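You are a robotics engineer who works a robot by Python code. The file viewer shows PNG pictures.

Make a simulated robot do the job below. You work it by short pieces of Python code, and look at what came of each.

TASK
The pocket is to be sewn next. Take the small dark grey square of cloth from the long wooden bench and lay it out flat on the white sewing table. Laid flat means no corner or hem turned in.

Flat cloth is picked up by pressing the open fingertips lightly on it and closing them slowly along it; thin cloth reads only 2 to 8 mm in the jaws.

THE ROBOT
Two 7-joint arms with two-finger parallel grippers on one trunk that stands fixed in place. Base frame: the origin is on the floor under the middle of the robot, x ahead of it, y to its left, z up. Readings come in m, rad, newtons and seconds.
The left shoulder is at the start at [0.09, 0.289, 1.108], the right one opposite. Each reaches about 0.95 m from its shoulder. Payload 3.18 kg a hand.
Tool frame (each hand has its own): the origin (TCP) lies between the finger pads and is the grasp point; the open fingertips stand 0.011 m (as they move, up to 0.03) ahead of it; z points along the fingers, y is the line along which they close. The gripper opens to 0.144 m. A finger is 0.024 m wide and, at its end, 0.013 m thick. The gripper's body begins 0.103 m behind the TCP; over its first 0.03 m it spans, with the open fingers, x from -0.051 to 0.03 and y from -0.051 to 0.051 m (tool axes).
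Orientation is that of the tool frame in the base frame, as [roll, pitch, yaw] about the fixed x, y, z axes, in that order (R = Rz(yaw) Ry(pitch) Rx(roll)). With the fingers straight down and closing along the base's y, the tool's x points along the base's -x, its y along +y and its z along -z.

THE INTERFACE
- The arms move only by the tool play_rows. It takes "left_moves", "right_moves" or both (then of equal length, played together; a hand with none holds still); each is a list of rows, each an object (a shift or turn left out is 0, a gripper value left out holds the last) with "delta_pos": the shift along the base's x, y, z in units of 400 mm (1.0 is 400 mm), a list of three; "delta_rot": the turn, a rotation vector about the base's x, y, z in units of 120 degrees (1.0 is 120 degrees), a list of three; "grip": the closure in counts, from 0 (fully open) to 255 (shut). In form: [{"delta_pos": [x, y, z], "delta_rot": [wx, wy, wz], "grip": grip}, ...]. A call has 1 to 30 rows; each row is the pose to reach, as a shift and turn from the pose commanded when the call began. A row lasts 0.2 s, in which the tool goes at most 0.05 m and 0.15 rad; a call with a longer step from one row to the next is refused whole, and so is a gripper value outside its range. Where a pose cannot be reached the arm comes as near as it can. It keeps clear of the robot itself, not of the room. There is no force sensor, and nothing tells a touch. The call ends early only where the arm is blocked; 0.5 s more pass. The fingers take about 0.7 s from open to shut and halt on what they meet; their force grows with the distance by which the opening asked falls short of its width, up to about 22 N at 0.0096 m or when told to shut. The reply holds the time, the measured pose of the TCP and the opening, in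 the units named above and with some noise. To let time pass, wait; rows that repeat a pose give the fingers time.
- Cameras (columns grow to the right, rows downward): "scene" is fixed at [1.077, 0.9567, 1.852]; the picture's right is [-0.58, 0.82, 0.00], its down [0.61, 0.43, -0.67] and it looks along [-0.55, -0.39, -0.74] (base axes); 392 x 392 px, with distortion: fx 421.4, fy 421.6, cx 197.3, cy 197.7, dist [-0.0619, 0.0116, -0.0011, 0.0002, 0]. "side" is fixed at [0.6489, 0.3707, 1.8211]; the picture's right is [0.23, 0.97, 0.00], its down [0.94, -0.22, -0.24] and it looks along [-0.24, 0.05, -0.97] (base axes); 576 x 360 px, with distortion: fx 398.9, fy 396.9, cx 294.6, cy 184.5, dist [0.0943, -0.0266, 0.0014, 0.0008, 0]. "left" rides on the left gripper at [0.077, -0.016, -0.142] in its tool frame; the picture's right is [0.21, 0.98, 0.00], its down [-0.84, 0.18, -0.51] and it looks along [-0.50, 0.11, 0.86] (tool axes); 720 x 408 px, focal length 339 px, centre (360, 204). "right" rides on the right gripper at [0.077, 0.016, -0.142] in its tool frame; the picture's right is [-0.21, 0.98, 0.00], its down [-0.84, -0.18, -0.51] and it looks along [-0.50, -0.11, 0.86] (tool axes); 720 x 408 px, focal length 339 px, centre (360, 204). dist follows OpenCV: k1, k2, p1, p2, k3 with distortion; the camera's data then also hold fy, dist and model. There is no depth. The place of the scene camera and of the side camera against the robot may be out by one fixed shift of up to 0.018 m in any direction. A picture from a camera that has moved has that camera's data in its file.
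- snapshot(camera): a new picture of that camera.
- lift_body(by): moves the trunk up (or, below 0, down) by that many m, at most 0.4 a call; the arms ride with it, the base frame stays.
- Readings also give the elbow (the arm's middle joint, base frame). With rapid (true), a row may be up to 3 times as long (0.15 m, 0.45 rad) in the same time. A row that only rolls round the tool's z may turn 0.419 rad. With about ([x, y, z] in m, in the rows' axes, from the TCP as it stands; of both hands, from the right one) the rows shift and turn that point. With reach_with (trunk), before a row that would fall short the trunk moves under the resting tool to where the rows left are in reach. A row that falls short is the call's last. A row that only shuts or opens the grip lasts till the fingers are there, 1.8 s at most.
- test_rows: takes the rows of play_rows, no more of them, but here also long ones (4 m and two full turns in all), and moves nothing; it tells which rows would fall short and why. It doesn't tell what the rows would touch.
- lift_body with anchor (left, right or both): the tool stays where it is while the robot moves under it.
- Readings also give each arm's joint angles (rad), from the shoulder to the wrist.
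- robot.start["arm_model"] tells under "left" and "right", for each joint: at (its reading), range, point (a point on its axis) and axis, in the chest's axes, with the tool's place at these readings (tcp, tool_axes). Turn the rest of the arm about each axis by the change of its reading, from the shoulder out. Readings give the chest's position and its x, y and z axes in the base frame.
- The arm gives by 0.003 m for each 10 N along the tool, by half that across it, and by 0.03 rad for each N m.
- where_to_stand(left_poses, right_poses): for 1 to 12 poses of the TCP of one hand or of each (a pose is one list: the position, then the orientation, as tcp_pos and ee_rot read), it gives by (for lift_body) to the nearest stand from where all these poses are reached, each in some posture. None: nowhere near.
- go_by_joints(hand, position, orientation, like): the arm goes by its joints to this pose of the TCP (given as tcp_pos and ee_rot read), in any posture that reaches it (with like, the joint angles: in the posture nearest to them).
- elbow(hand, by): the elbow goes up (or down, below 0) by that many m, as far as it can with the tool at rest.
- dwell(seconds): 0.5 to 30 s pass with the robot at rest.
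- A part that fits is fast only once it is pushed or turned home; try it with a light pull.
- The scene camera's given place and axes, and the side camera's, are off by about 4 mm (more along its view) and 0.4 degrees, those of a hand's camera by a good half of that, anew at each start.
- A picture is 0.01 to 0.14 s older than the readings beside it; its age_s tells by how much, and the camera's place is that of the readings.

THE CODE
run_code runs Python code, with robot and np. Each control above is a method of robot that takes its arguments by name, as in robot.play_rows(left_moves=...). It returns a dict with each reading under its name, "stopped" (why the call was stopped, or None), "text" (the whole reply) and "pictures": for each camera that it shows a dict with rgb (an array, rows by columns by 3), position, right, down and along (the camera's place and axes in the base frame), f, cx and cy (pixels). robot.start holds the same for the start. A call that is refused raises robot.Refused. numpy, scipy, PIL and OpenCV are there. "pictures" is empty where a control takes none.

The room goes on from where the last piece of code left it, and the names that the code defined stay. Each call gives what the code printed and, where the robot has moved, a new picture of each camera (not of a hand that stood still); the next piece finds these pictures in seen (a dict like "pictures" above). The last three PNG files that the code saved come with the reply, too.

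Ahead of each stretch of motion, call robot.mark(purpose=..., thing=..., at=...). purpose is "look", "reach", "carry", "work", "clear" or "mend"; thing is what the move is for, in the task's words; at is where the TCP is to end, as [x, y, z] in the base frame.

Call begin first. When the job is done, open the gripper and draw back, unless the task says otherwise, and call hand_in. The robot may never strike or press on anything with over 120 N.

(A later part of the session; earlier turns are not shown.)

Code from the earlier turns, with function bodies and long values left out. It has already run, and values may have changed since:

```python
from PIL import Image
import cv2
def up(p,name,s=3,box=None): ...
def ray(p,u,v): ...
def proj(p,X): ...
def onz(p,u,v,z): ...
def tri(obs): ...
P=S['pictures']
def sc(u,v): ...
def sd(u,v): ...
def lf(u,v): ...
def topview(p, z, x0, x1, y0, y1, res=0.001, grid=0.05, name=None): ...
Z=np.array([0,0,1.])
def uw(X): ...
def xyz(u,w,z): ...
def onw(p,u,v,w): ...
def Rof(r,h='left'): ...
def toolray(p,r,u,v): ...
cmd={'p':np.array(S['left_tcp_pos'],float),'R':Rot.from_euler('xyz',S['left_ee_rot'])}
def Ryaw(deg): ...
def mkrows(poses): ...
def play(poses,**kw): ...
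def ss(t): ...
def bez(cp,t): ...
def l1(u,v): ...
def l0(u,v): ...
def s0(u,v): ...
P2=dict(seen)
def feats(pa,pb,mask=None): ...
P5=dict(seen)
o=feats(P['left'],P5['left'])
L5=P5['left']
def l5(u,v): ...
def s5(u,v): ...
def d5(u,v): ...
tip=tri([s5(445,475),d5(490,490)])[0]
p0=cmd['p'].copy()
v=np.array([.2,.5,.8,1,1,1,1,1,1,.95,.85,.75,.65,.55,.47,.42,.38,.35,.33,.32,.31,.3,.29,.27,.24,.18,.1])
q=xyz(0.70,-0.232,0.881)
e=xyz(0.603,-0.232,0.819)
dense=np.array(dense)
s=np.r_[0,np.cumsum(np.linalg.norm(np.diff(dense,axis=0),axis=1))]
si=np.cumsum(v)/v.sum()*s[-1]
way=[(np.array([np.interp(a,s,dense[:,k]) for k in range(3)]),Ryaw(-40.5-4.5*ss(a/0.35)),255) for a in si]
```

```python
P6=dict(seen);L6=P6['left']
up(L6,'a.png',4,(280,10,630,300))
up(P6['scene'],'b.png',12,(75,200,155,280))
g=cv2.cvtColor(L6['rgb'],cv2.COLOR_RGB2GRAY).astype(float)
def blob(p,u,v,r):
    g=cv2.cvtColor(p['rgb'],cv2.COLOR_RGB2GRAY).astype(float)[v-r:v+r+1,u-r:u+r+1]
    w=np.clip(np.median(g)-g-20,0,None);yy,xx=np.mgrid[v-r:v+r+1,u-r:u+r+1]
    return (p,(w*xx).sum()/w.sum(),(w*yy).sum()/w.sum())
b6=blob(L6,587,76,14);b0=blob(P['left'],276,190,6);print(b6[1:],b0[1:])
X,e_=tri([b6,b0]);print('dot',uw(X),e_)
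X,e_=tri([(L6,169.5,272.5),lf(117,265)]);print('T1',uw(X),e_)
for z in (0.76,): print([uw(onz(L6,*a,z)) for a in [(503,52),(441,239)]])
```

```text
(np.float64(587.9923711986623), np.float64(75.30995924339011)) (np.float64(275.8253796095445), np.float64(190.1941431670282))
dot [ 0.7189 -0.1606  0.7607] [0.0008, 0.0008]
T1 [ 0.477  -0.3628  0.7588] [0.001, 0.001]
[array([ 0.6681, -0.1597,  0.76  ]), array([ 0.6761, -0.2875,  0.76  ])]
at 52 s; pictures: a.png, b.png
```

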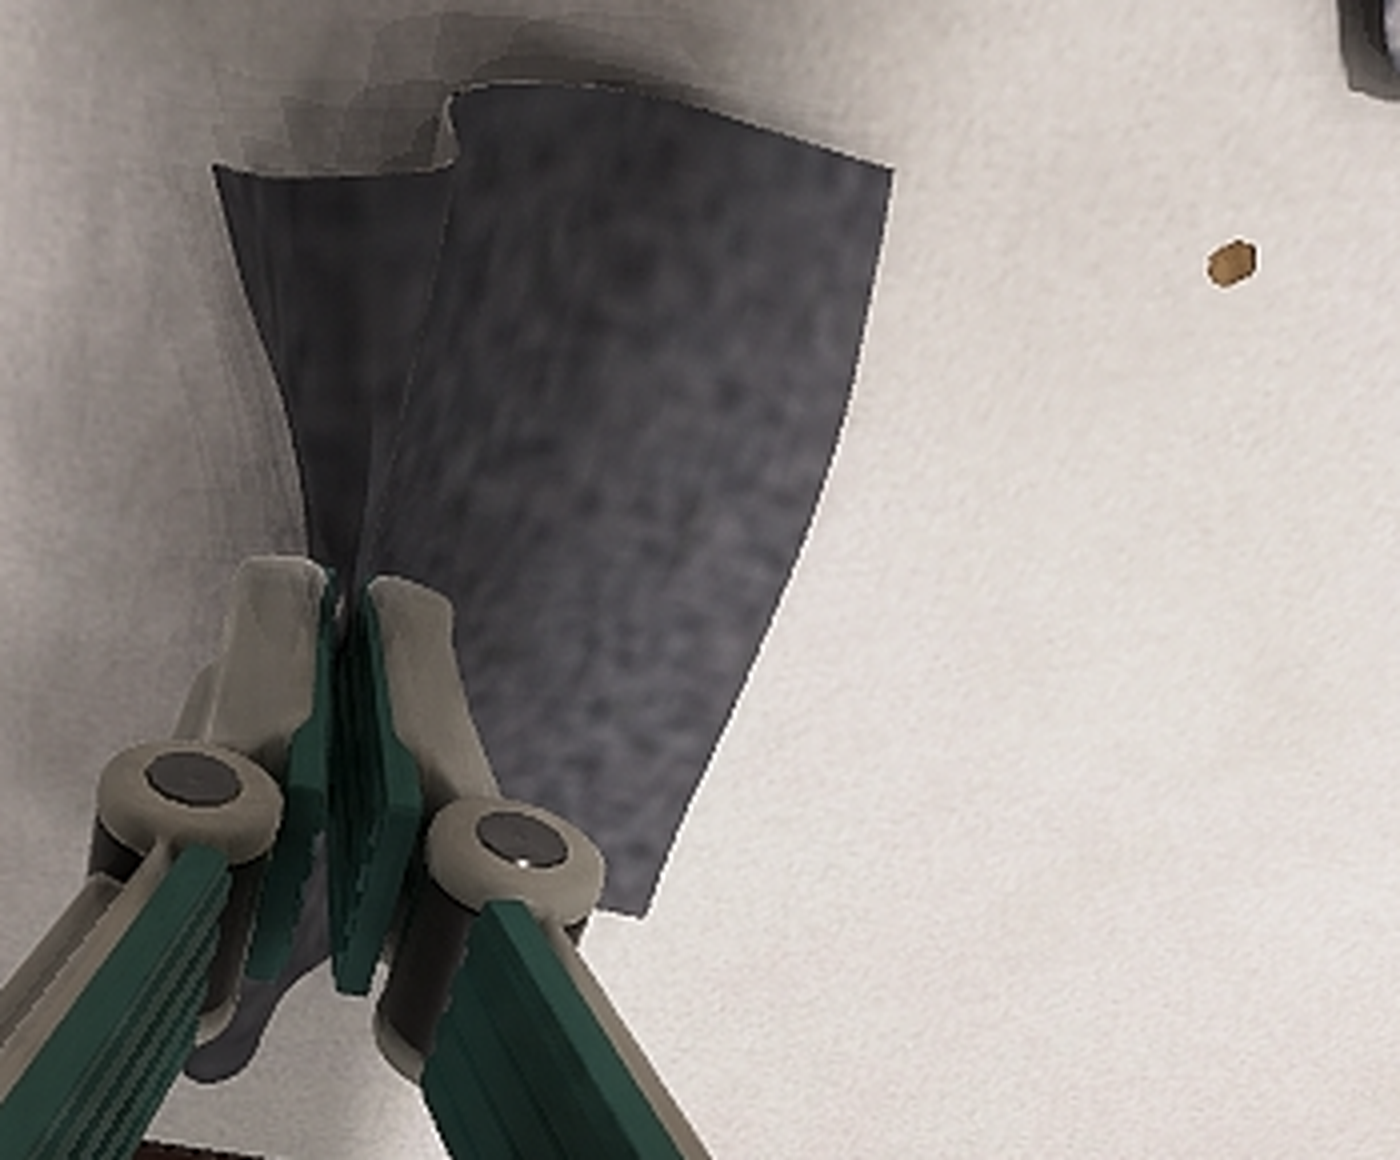

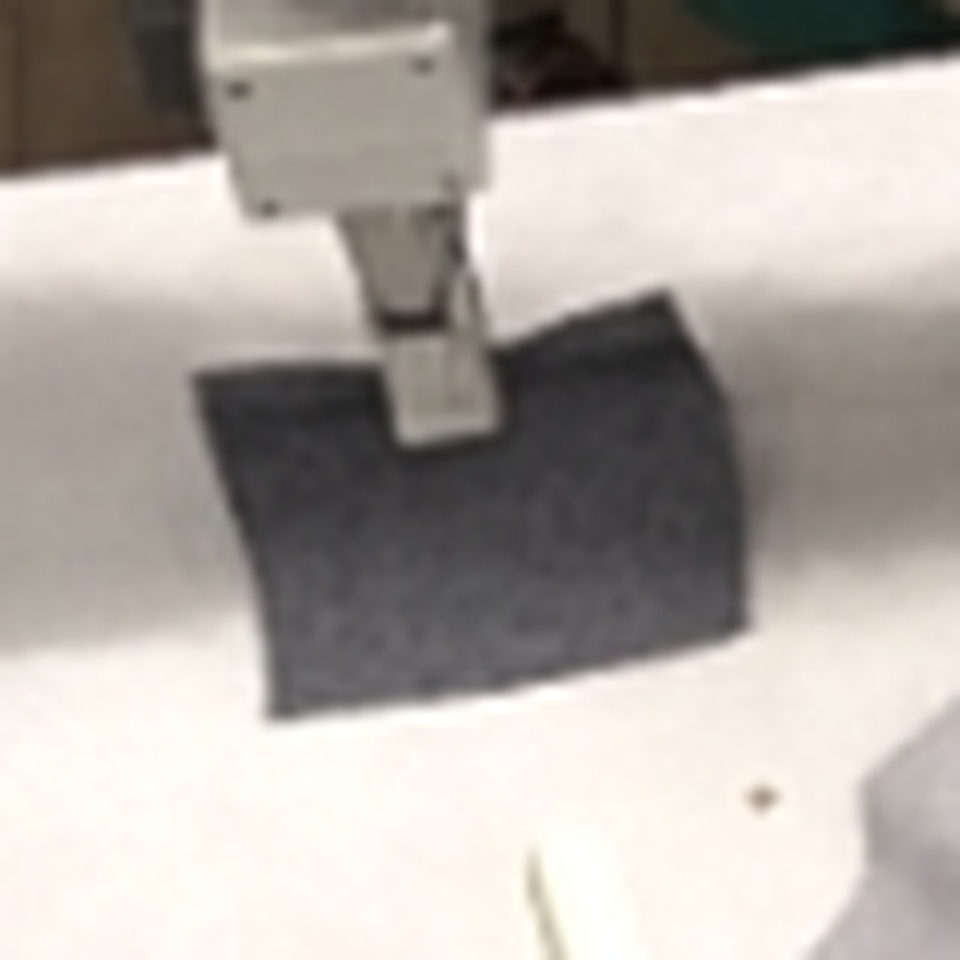

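```python
pl=[(0.603,0.8135),(0.6055,0.8075),(0.6085,0.802),(0.611,0.797),(0.612,0.7925),(0.612,0.7895),(0.612,0.7878)]
way=[(xyz(a,-0.232,b),cmd['R'],255) for a,b in pl]
robot.mark(purpose='carry',thing='small dark grey square of cloth',at=[float(a) for a in way[-1][0]])
r7=play(way)
q=robot.snapshot(camera='left')['pictures']['left']
up(q,'a.png',4,(260,10,610,300))
```

```text
time_s: 54.8
left_tcp_pos: [0.5956, 0.2691, 0.7878]
left_ee_rot: [3.141, 0.004, 2.353]
left_finger_gap: 0.0017
left_joint angles: [1.244, 0.688, -1.026, 1.693, 2.004, -2.255, 0.876]
left_elbow: [0.3551, 0.4986, 0.9745]
right_tcp_pos: [0.495, 0.0095, 1.0682]
right_ee_rot: [-3.14, -0.003, -3.141]
right_finger_gap: 0.144
right_joint angles: [2.297, 0.157, -1.641, 1.545, -1.682, 1.958, -2.403]
right_elbow: [0.4041, -0.3143, 1.2922]
left joints allow a turn about the tool's z of: [4.189, -2.269]
trunk travel left (down, up): [-0.191, 0.178]
chest position: [0.0695, -0.0007, 1.1119]
chest axes: [[0.9817, 0.0, -0.1904], [0.0, 1.0, 0.0], [0.1904, 0.0, 0.9817]]
cmd [0.5968 0.2687 0.7878] err mm [-1.1981  0.3994  0.    ]
at 56 s; pictures: scene, left, side, a.png
```

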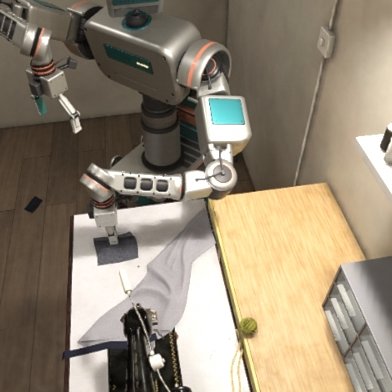

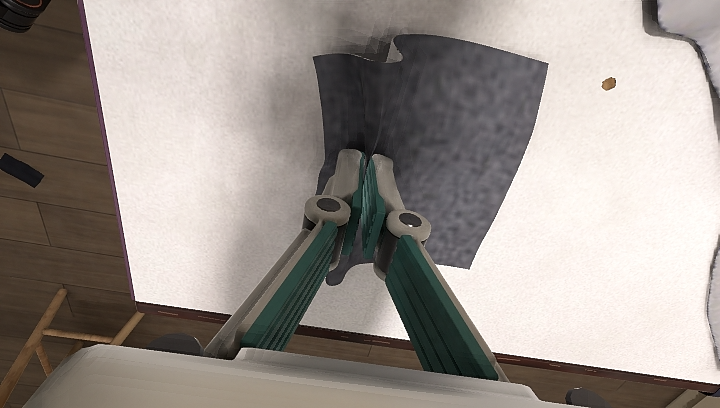

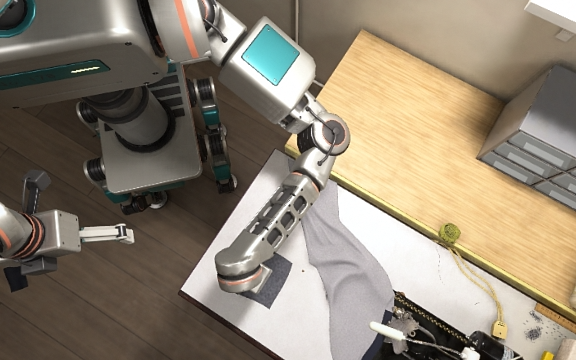

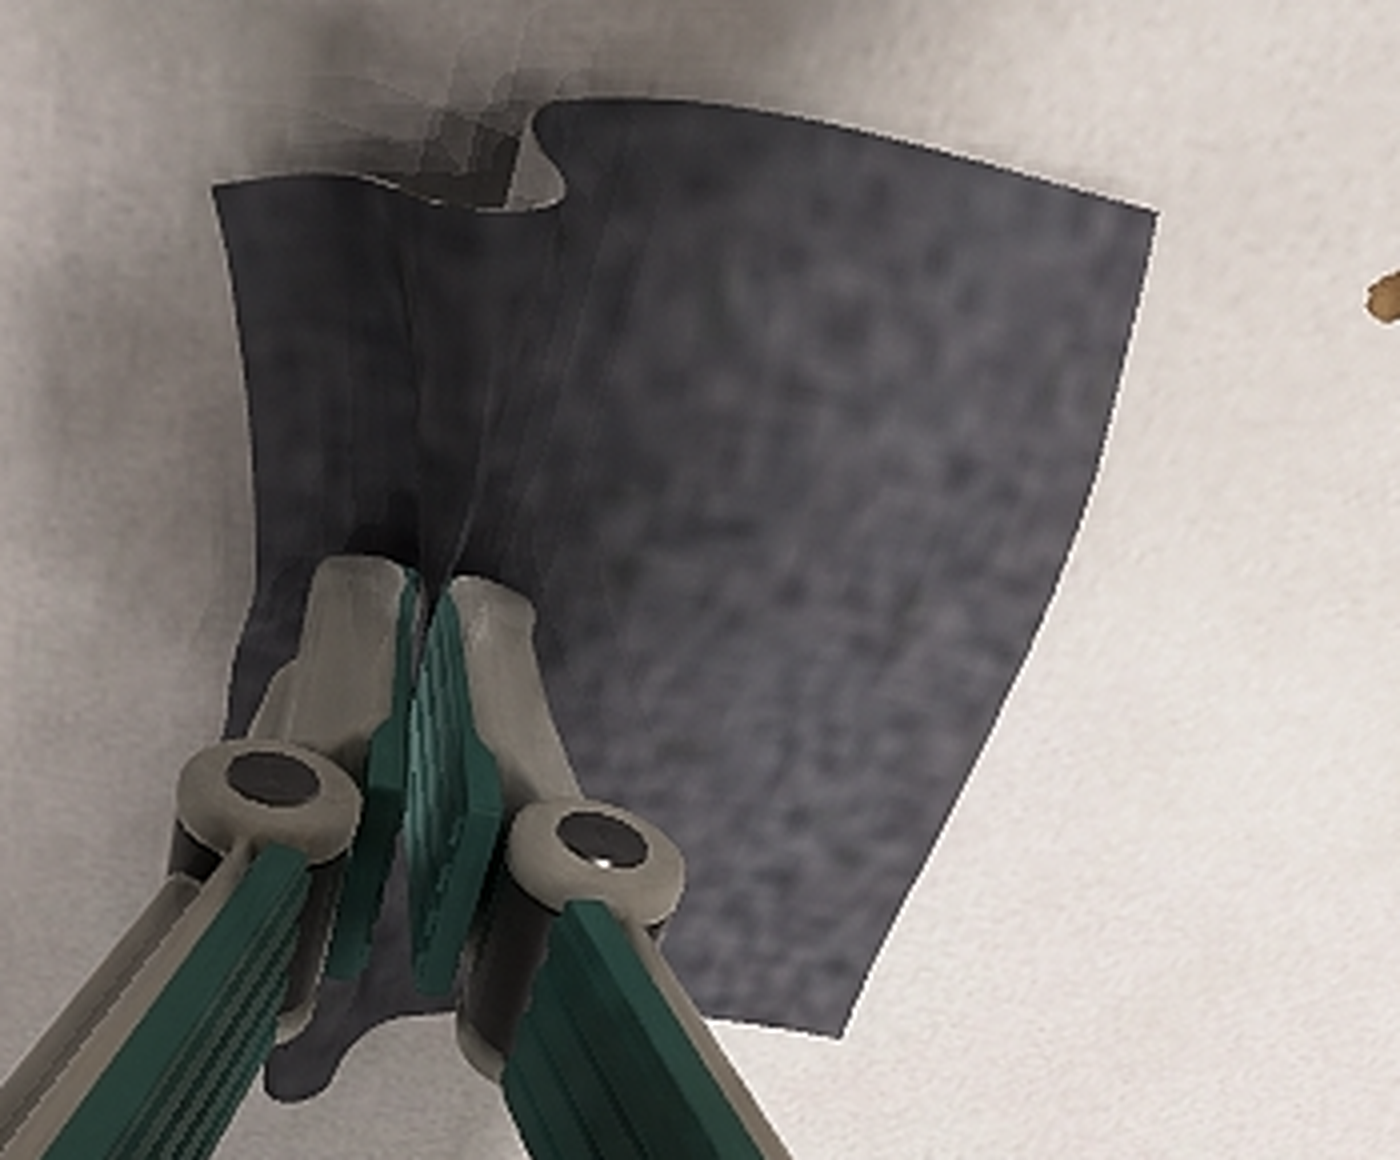

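```python
way=[(xyz(0.612,-0.232,0.7858),cmd['R'],255)]
for i in range(1,9):
    way.append((xyz(0.612-0.018*i/8,-0.232,0.7858-0.0005*i/8),cmd['R'],round(255-89*i/8)))
robot.mark(purpose='work',thing='small dark grey square of cloth: spread the pinched fold flat',at=[float(a) for a in way[-1][0]])
r8=play(way)
q=robot.snapshot(camera='left')['pictures']['left']
up(q,'a.png',4,(260,10,610,300))
```

```text
time_s: 59.2
left_tcp_pos: [0.5835, 0.258, 0.7902]
left_ee_rot: [3.131, 0.006, 2.357]
left_finger_gap: 0.0504
left_joint angles: [1.25, 0.689, -1.051, 1.744, 2.009, -2.25, 0.934]
left_elbow: [0.3567, 0.5007, 0.9741]
right_tcp_pos: [0.495, 0.0082, 1.0686]
right_ee_rot: [-3.14, -0.001, -3.141]
right_finger_gap: 0.1437
right_joint angles: [2.297, 0.157, -1.641, 1.545, -1.682, 1.957, -2.403]
right_elbow: [0.4031, -0.3161, 1.2894]
left joints allow a turn about the tool's z of: [4.189, -2.269]
trunk travel left (down, up): [-0.191, 0.178]
chest position: [0.069, -0.0009, 1.1119]
chest axes: [[0.9818, 0.0001, -0.1898], [0.0, 1.0, 0.0002], [0.1898, -0.0002, 0.9818]]
cmd [0.5841 0.256  0.7853] err mm [-0.5702  2.0273  4.9   ]
at 59 s; pictures: scene, left, side, a.png
```

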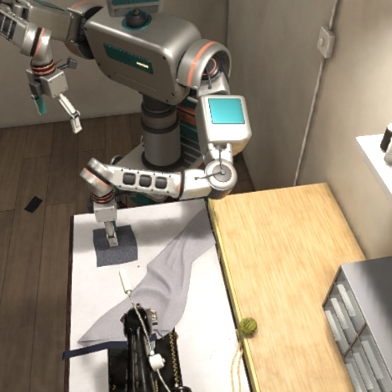

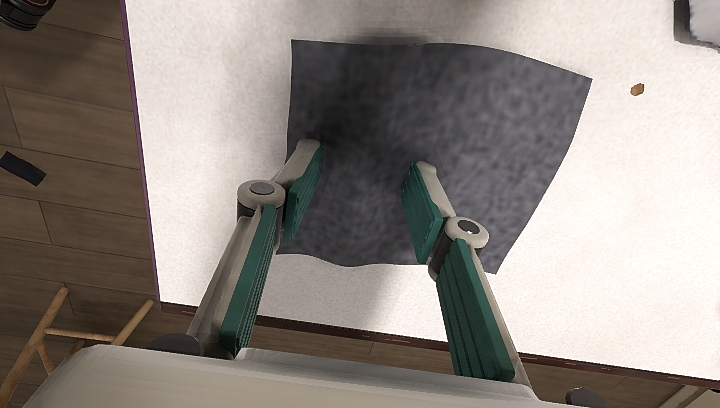

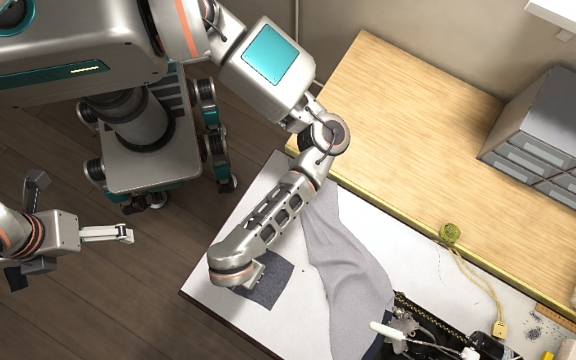

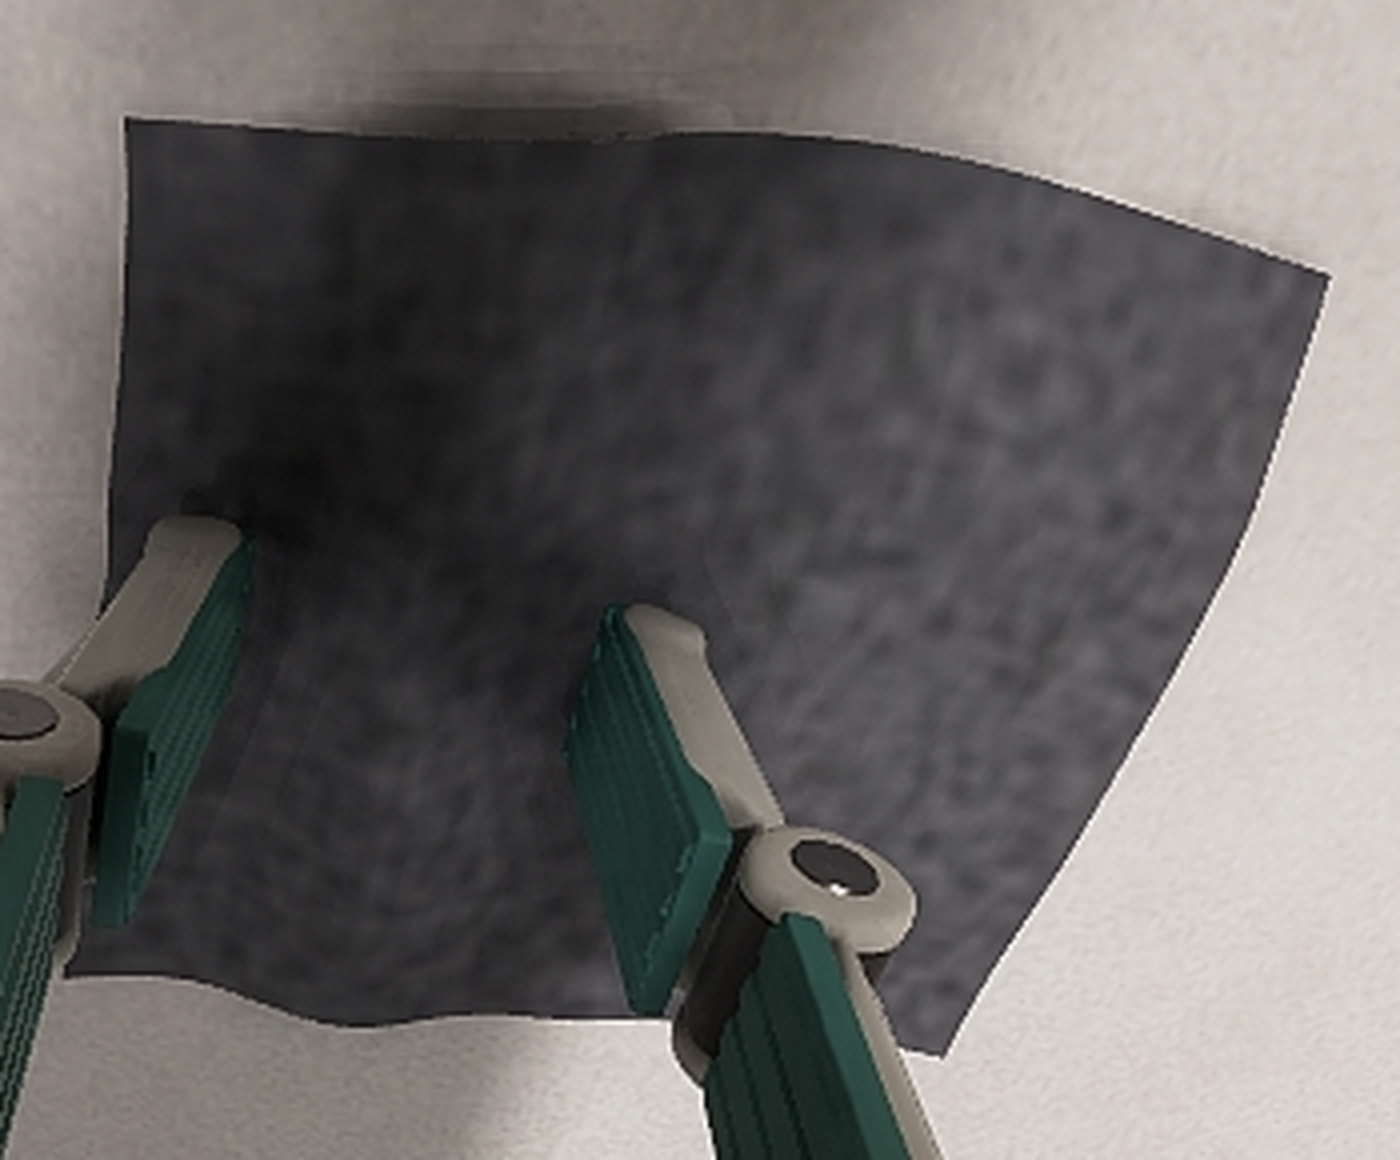

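```python
L8=q
def f8(u,v,p=None):return (p or L8,260+(u+.5)/4-.5,10+(v+.5)/4-.5)
B=onz(*f8(125,116),0.7615);C=onz(*f8(1332,276),0.7615);D=onz(*f8(944,1057),0.7615);A=onz(*f8(63,977),0.7615)
print([uw(a) for a in (A,B,C,D)]);print('now',[np.linalg.norm(a-b) for a,b in ((A,B),(B,C),(C,D),(D,A))])
B2=onz(*f8(137,86,P2['left']),0.7895);C2=onz(*f8(1328,329,P2['left']),0.7895);print(np.linalg.norm(B2-C2))
A0=onz(*l0(189,347),0.7895);B0=onz(*l1(191,20),0.7895);C0=onz(*l1(1241,149),0.7895);D0=onz(*l1(921,891),0.7895)
print('before',[np.linalg.norm(a-b) for a,b in ((A0,B0),(B0,C0),(C0,D0),(D0,A0))])
```

```text
[array([ 0.5541, -0.3015,  0.7615]), array([ 0.5502, -0.1739,  0.7615]), array([ 0.6951, -0.1605,  0.7615]), array([ 0.7012, -0.2882,  0.7615])]
now [np.float64(0.12765144971042125), np.float64(0.14559410281980967), np.float64(0.12786842397306974), np.float64(0.1476530005405643)]
0.14536178385399715
before [np.float64(0.12582070887303656), np.float64(0.14646334880479703), np.float64(0.12585701052932038), np.float64(0.14706596109647133)]
at 59 s; pictures: none, as the robot has not moved
```

```python
e=xyz(0.593,-0.232,0.7878)
robot.mark(purpose='work',thing='small dark grey square of cloth: spread the pinched fold flat',at=[float(a) for a in e])
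r9=play([(e,cmd['R'],158)])
q=robot.snapshot(camera='left')['pictures']['left']
up(q,'a.png',4,(260,10,610,300))
```

```text
time_s: 60.0
left_tcp_pos: [0.583, 0.2555, 0.7909]
left_ee_rot: [3.138, 0.006, 2.359]
left_finger_gap: 0.0541
left_joint angles: [1.251, 0.691, -1.052, 1.747, 2.016, -2.248, 0.937]
left_elbow: [0.355, 0.5008, 0.9754]
right_tcp_pos: [0.4953, 0.0083, 1.0689]
right_ee_rot: [-3.14, -0.001, -3.141]
right_finger_gap: 0.1437
right_joint angles: [2.299, 0.157, -1.641, 1.545, -1.682, 1.958, -2.403]
right_elbow: [0.4026, -0.3156, 1.2944]
left joints allow a turn about the tool's z of: [4.189, -2.269]
trunk travel left (down, up): [-0.191, 0.178]
chest position: [0.0694, -0.0008, 1.1118]
chest axes: [[0.9817, 0.0, -0.1905], [0.0, 1.0, 0.0001], [0.1905, -0.0001, 0.9817]]
cmd [0.5834 0.2553 0.7878] err mm [-0.3631  0.2345  3.1   ]
at 60 s; pictures: scene, left, side, a.png
```

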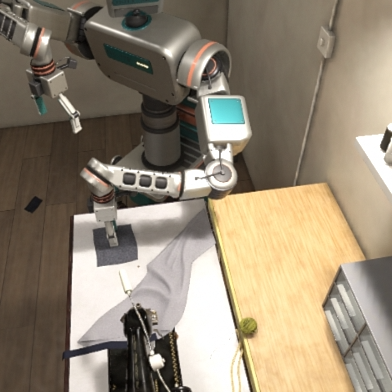

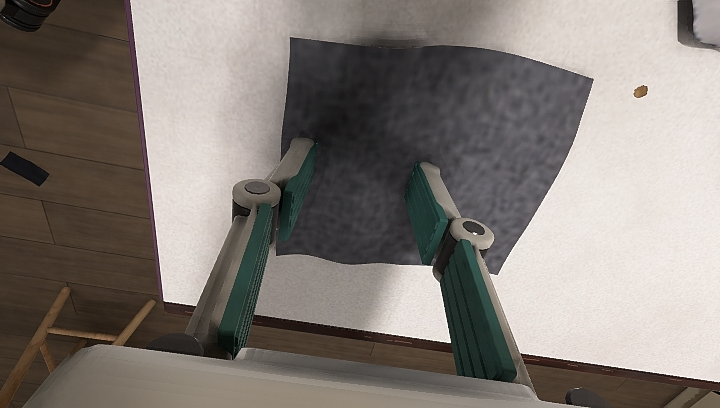

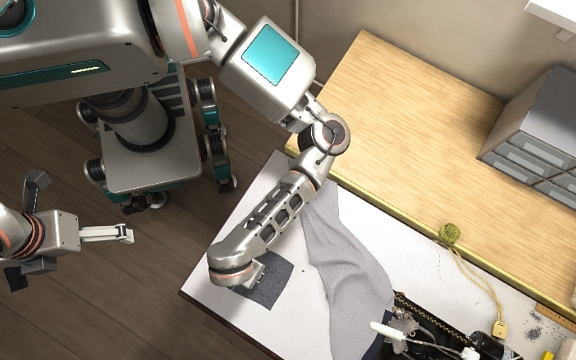

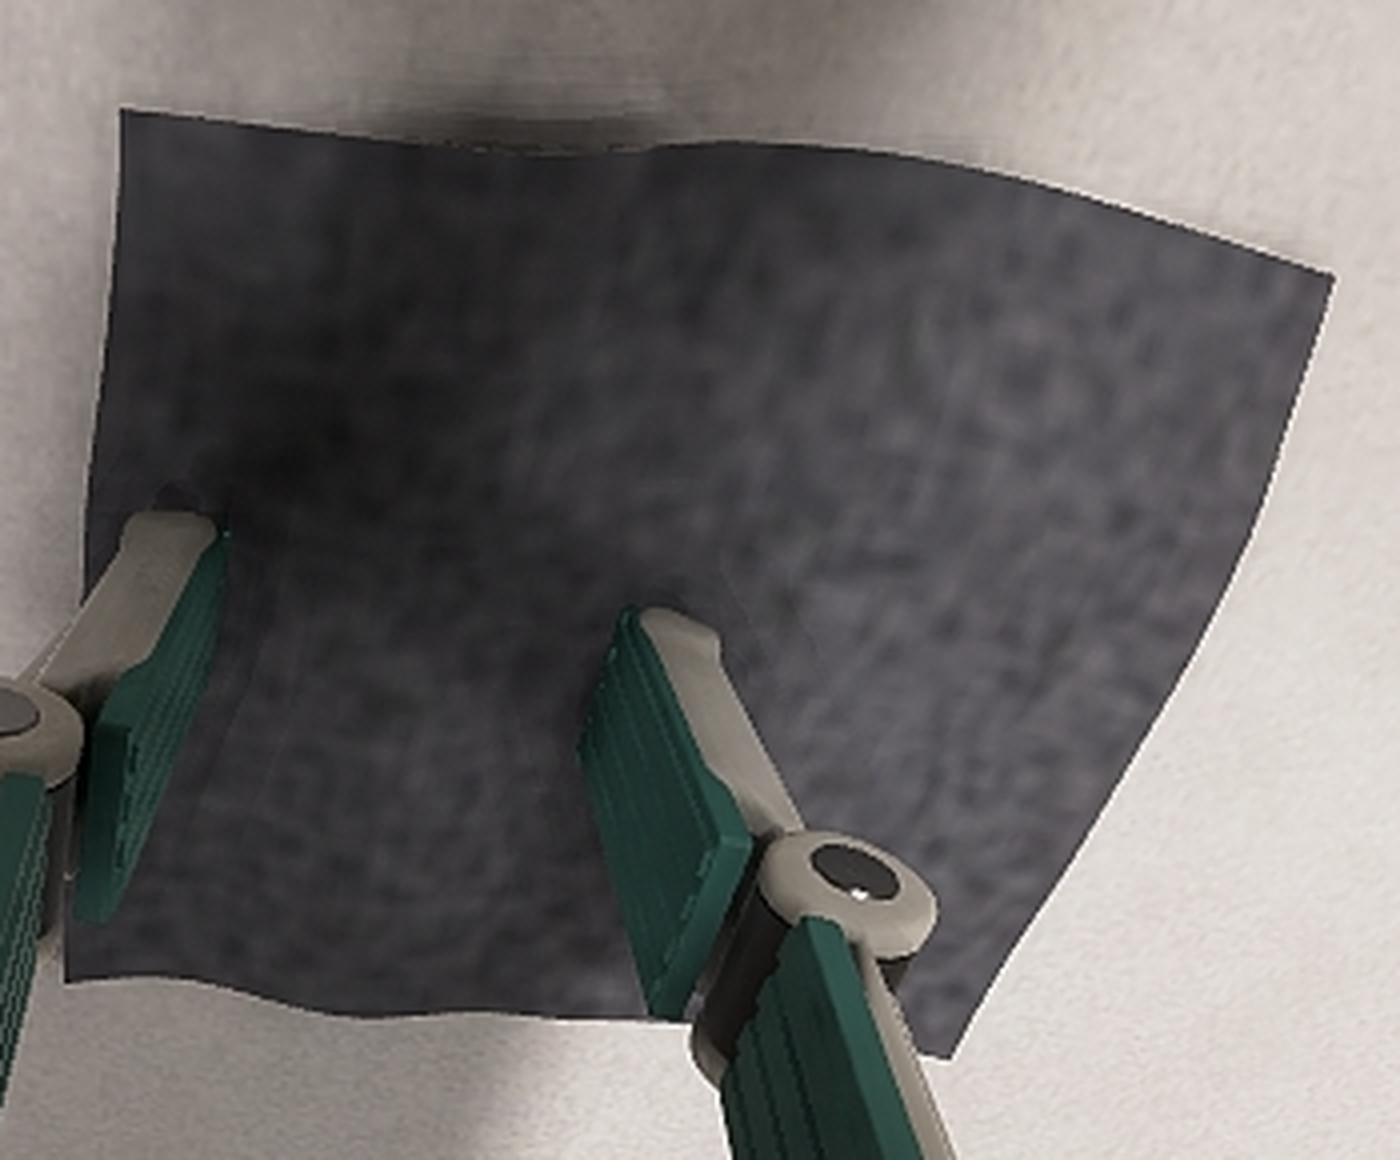

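```python
p0=cmd['p'].copy(); e=xyz(0.605,-0.135,0.955)
N=11
cp=[p0,p0+Z*0.06,xyz(0.597,-0.21,0.92),e]
way=[]
for i in range(1,N+1):
    p=bez(cp,ss(i/N)); way.append((p,cmd['R'],round(158*(1-ss((i-4)/6)))))
print([(uw(w[0]).round(3),w[2]) for w in way])
robot.mark(purpose='clear',thing='small dark grey square of cloth',at=[float(a) for a in e])
r10=play(way)
```

```text
[(array([ 0.593, -0.232,  0.792]), 158), (array([ 0.593, -0.231,  0.804]), 158), (array([ 0.593, -0.23 ,  0.822]), 158), (array([ 0.594, -0.225,  0.844]), 158), (array([ 0.595, -0.217,  0.868]), 146), (array([ 0.597, -0.205,  0.893]), 117), (array([ 0.599, -0.189,  0.915]), 79), (array([ 0.601, -0.171,  0.932]), 41), (array([ 0.603, -0.153,  0.945]), 12), (array([ 0.604, -0.14 ,  0.952]), 0), (array([ 0.605, -0.135,  0.955]), 0)]
time_s: 62.7
left_tcp_pos: [0.5223, 0.3328, 0.9553]
left_ee_rot: [3.137, 0.006, 2.358]
left_finger_gap: 0.1439
left_joint angles: [1.686, 0.991, -1.19, 1.951, 2.55, -2.393, 1.082]
left_elbow: [0.3129, 0.5795, 1.1022]
right_tcp_pos: [0.496, 0.0082, 1.069]
right_ee_rot: [-3.14, -0.003, -3.141]
right_finger_gap: 0.1437
right_joint angles: [2.299, 0.157, -1.641, 1.545, -1.682, 1.958, -2.403]
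right_elbow: [0.4026, -0.3156, 1.2944]
left joints allow a turn about the tool's z of: [4.363, -2.618]
trunk travel left (down, up): [-0.191, 0.178]
chest position: [0.0697, -0.0007, 1.1118]
chest axes: [[0.9816, 0.0, -0.1907], [0.0, 1.0, 0.0], [0.1907, 0.0, 0.9816]]
cmd [0.5233 0.3323 0.955 ] err mm [-0.959   0.4598  0.3   ]
at 63 s; pictures: scene, left, side
```

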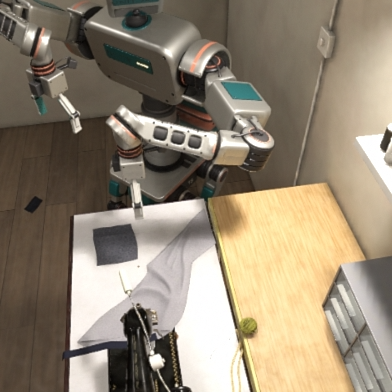

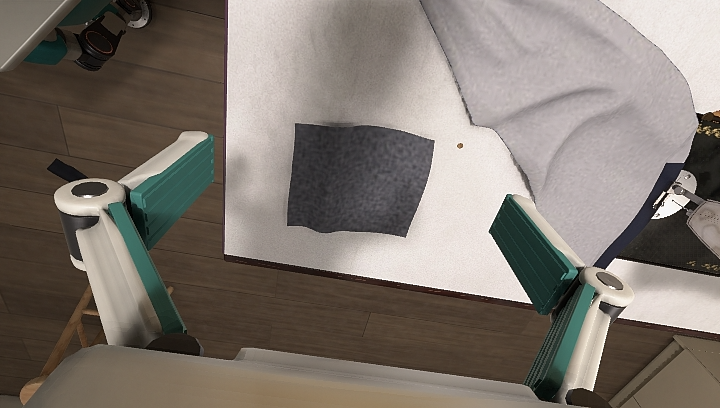

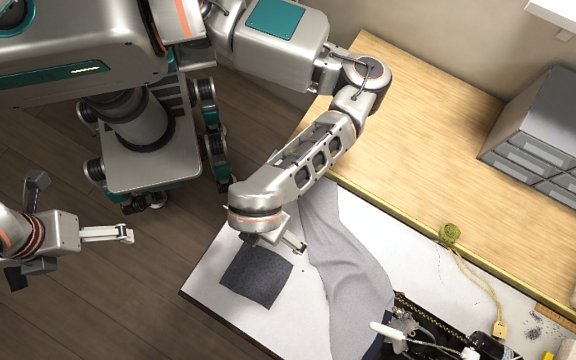

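```python
PF=dict(seen);LF=PF['left']
up(LF,'a.png',6,(265,100,465,260))
def outline(p,z,seed):
    g=cv2.GaussianBlur(cv2.cvtColor(p['rgb'],cv2.COLOR_RGB2GRAY),(3,3),0)
    m=(g<125).astype('uint8');n,lab=cv2.connectedComponents(m);m=(lab==lab[seed[1],seed[0]]).astype('uint8')
    c=max(cv2.findContours(m,cv2.RETR_EXTERNAL,cv2.CHAIN_APPROX_NONE)[0],key=len)[:,0]
    Q=np.array([uw(onz(p,float(u),float(v),z))[:2] for u,v in c]).astype('f')
    return Q,cv2.contourArea(Q),cv2.minAreaRect(Q)
for n,a in {'hand now':(LF,0.7625,(360,180)),'side now':(PF['side'],0.7625,(258,280)),'side before':(P['side'],0.790,(448,133))}.items():
    Q,ar,rc=outline(*a);print(n,ar,rc)
im=Image.new('RGB',(1200,600))
im.paste(Image.fromarray(PF['scene']['rgb']).crop((80,210,150,280)).resize((600,600),Image.LANCZOS),(0,0))
im.paste(Image.fromarray(PF['side']['rgb']).crop((210,228,305,323)).resize((600,600),Image.LANCZOS),(600,0));im.save('b.png')
d=np.abs(PF['side']['rgb'].astype(int)-P['side']['rgb']).max(2)
d2=np.abs(PF['scene']['rgb'].astype(int)-P['scene']['rgb']).max(2)
im=Image.new('L',(576+392,392));im.paste(Image.fromarray(np.clip(d*3,0,255).astype('uint8')),(0,0));im.paste(Image.fromarray(np.clip(d2*3,0,255).astype('uint8')),(576,0));im.resize((1452,588)).save('c.png')
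```

```text
hand now 0.019043000785147424 ((0.6234334111213684, -0.225897416472435), (0.14892004430294037, 0.1481788605451584), 0.7616632580757141)
side now 0.6159777416022438 ((0.22293061017990112, -0.10885488986968994), (0.9265919327735901, 1.0183120965957642), 31.613000869750977)
side before 0.10183415051306977 ((0.8720411062240601, 0.4795663058757782), (0.5346055626869202, 0.5483198165893555), 23.548797607421875)
at 63 s; pictures: a.png, b.png, c.png
```

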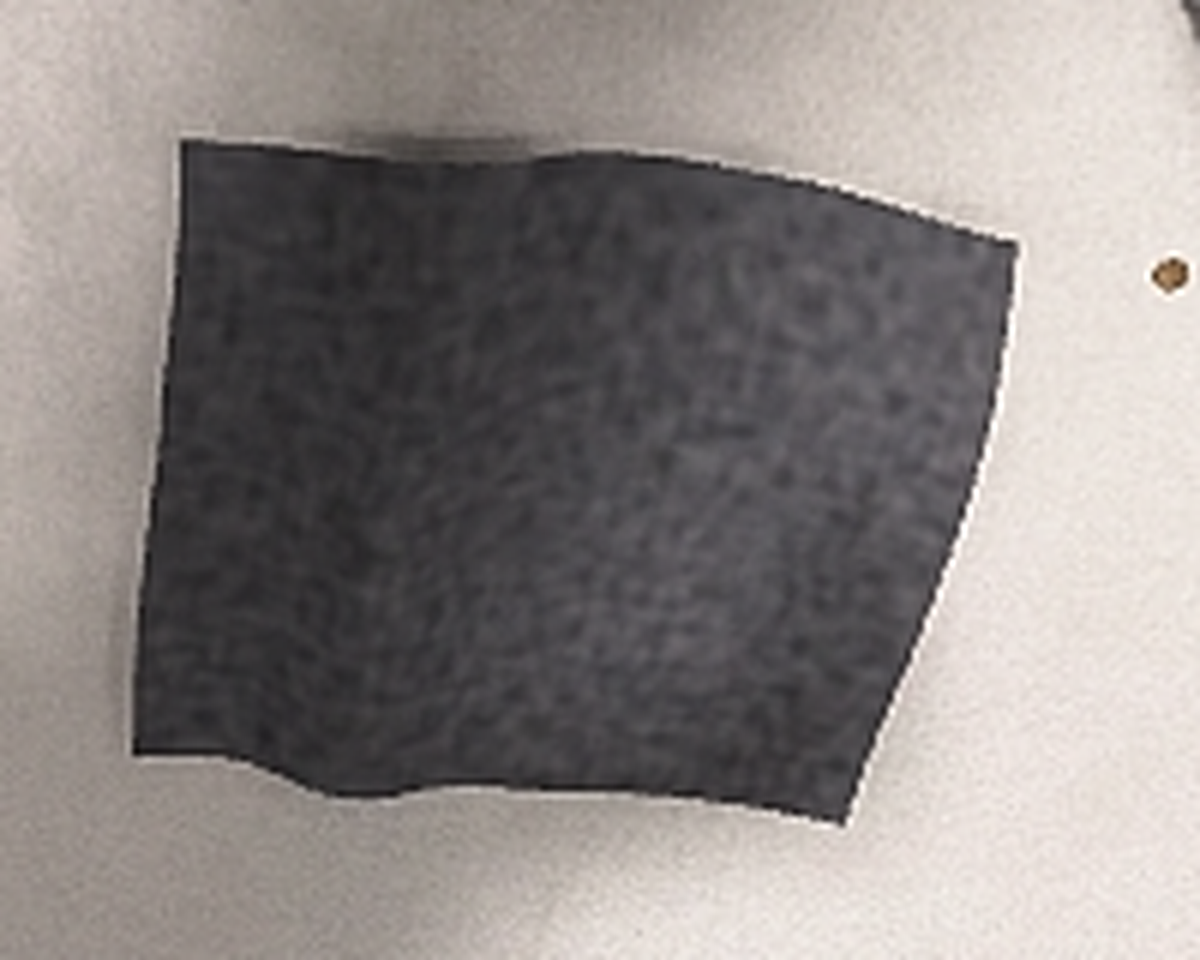

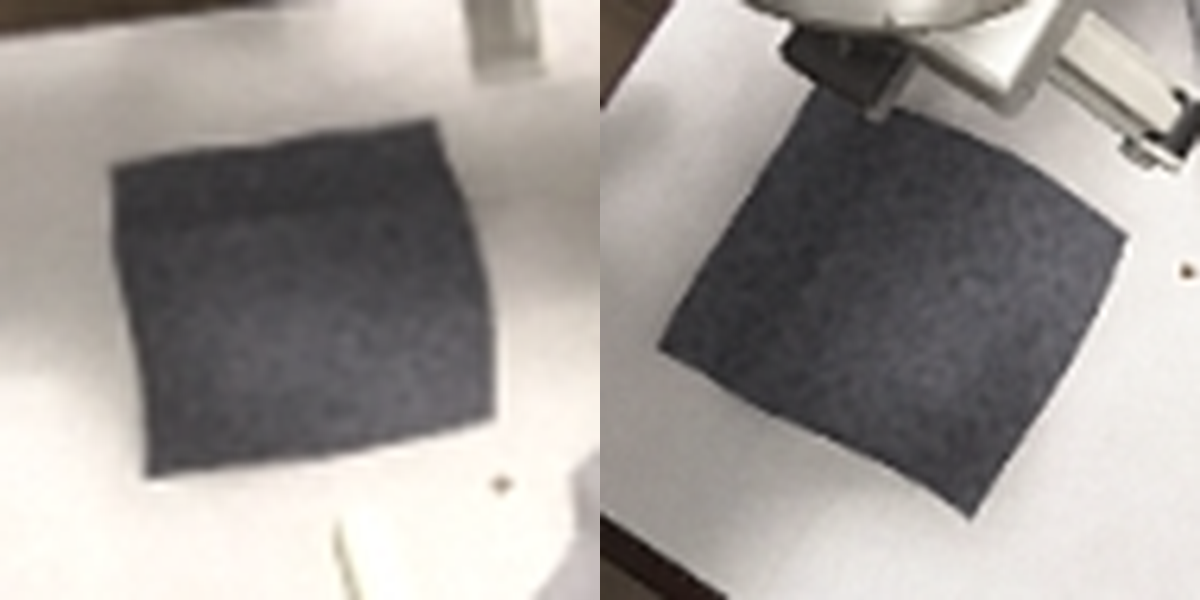

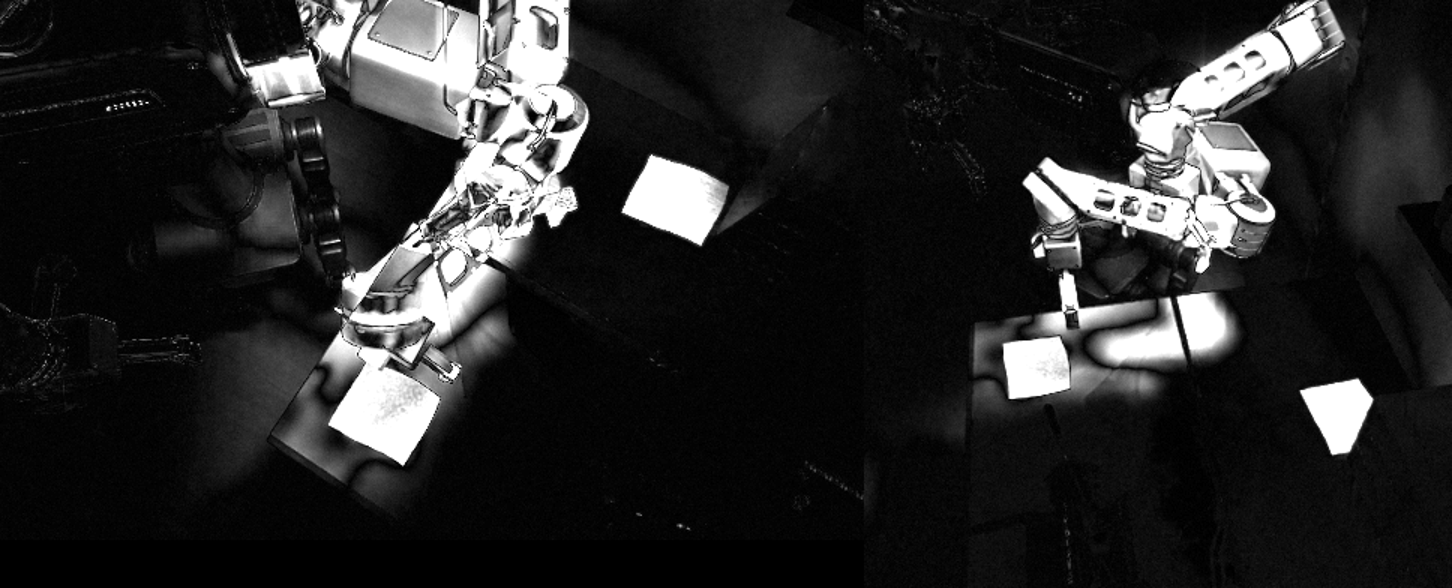

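```python
def ff(u,v):return (LF,265+(u+.5)/6-.5,100+(v+.5)/6-.5)
zt=0.7625
Bn,Cn,Dn,An=[onz(*ff(*a),zt) for a in [(181,140),(1020,243),(845,826),(132,754)]]
print('corners',[uw(a) for a in (An,Bn,Cn,Dn)])
print('now',[round(np.linalg.norm(a-b),4) for a,b in ((An,Bn),(Bn,Cn),(Cn,Dn),(Dn,An))])
print('before',[round(np.linalg.norm(a-b),4) for a,b in ((A0,B0),(B0,C0),(C0,D0),(D0,A0))])
# overlay of the flat cloth from the bench, mapped by its corners
src=np.array([uw(a)[:2] for a in (A0,B0,C0,D0)]);dst=np.array([uw(a)[:2] for a in (An,Bn,Cn,Dn)])
H=cv2.getPerspectiveTransform(src.astype('f'),dst.astype('f'))
def edge(p,z,cols,top):
    g=cv2.cvtColor(p['rgb'],cv2.COLOR_RGB2GRAY).astype(float);out=[]
    for c in cols:
        a,b=top; d=np.diff(g[a:b,c]); k=np.argmax(np.abs(d)); out.append(uw(onz(p,c,a+k+.5,z))[:2])
    return np.array(out)
e0=np.array([uw(onz(*l1(*a),0.7895))[:2] for a in [(150,819),(220,824),(300,838),(370,850),(450,850),(520,851),(760,864)]])
e0=cv2.perspectiveTransform(e0[None].astype('f'),H)[0]
e1=edge(LF,zt,range(290,404,4),(215,245))
dw=np.interp(e0[:,0],e1[:,0],e1[:,1])-e0[:,1]
cam=uw(LF['position']);k=(cam[2]-zt)/(cam[1]+0.30)
print('wave height mm along far hem',np.c_[e0[:,0],-dw*k*1000])
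```

```text
corners [array([ 0.5527, -0.2974,  0.7625]), array([ 0.548 , -0.1712,  0.7625]), array([ 0.6913, -0.159 ,  0.7625]), array([ 0.6964, -0.285 ,  0.7625])]
now [np.float64(0.1263), np.float64(0.1439), np.float64(0.1261), np.float64(0.1442)]
before [np.float64(0.1258), np.float64(0.1465), np.float64(0.1259), np.float64(0.1471)]
wave height mm along far hem [[ 0.5562  0.0075]
 [ 0.5685 -1.5517]
 [ 0.583   2.0197]
 [ 0.5958  4.5032]
 [ 0.6099  2.0043]
 [ 0.6223 -0.4285]
 [ 0.6656 -1.0469]]
at 63 s; pictures: none, as the robot has not moved
```

Request:
hand_in()

```text
Handed in.
```

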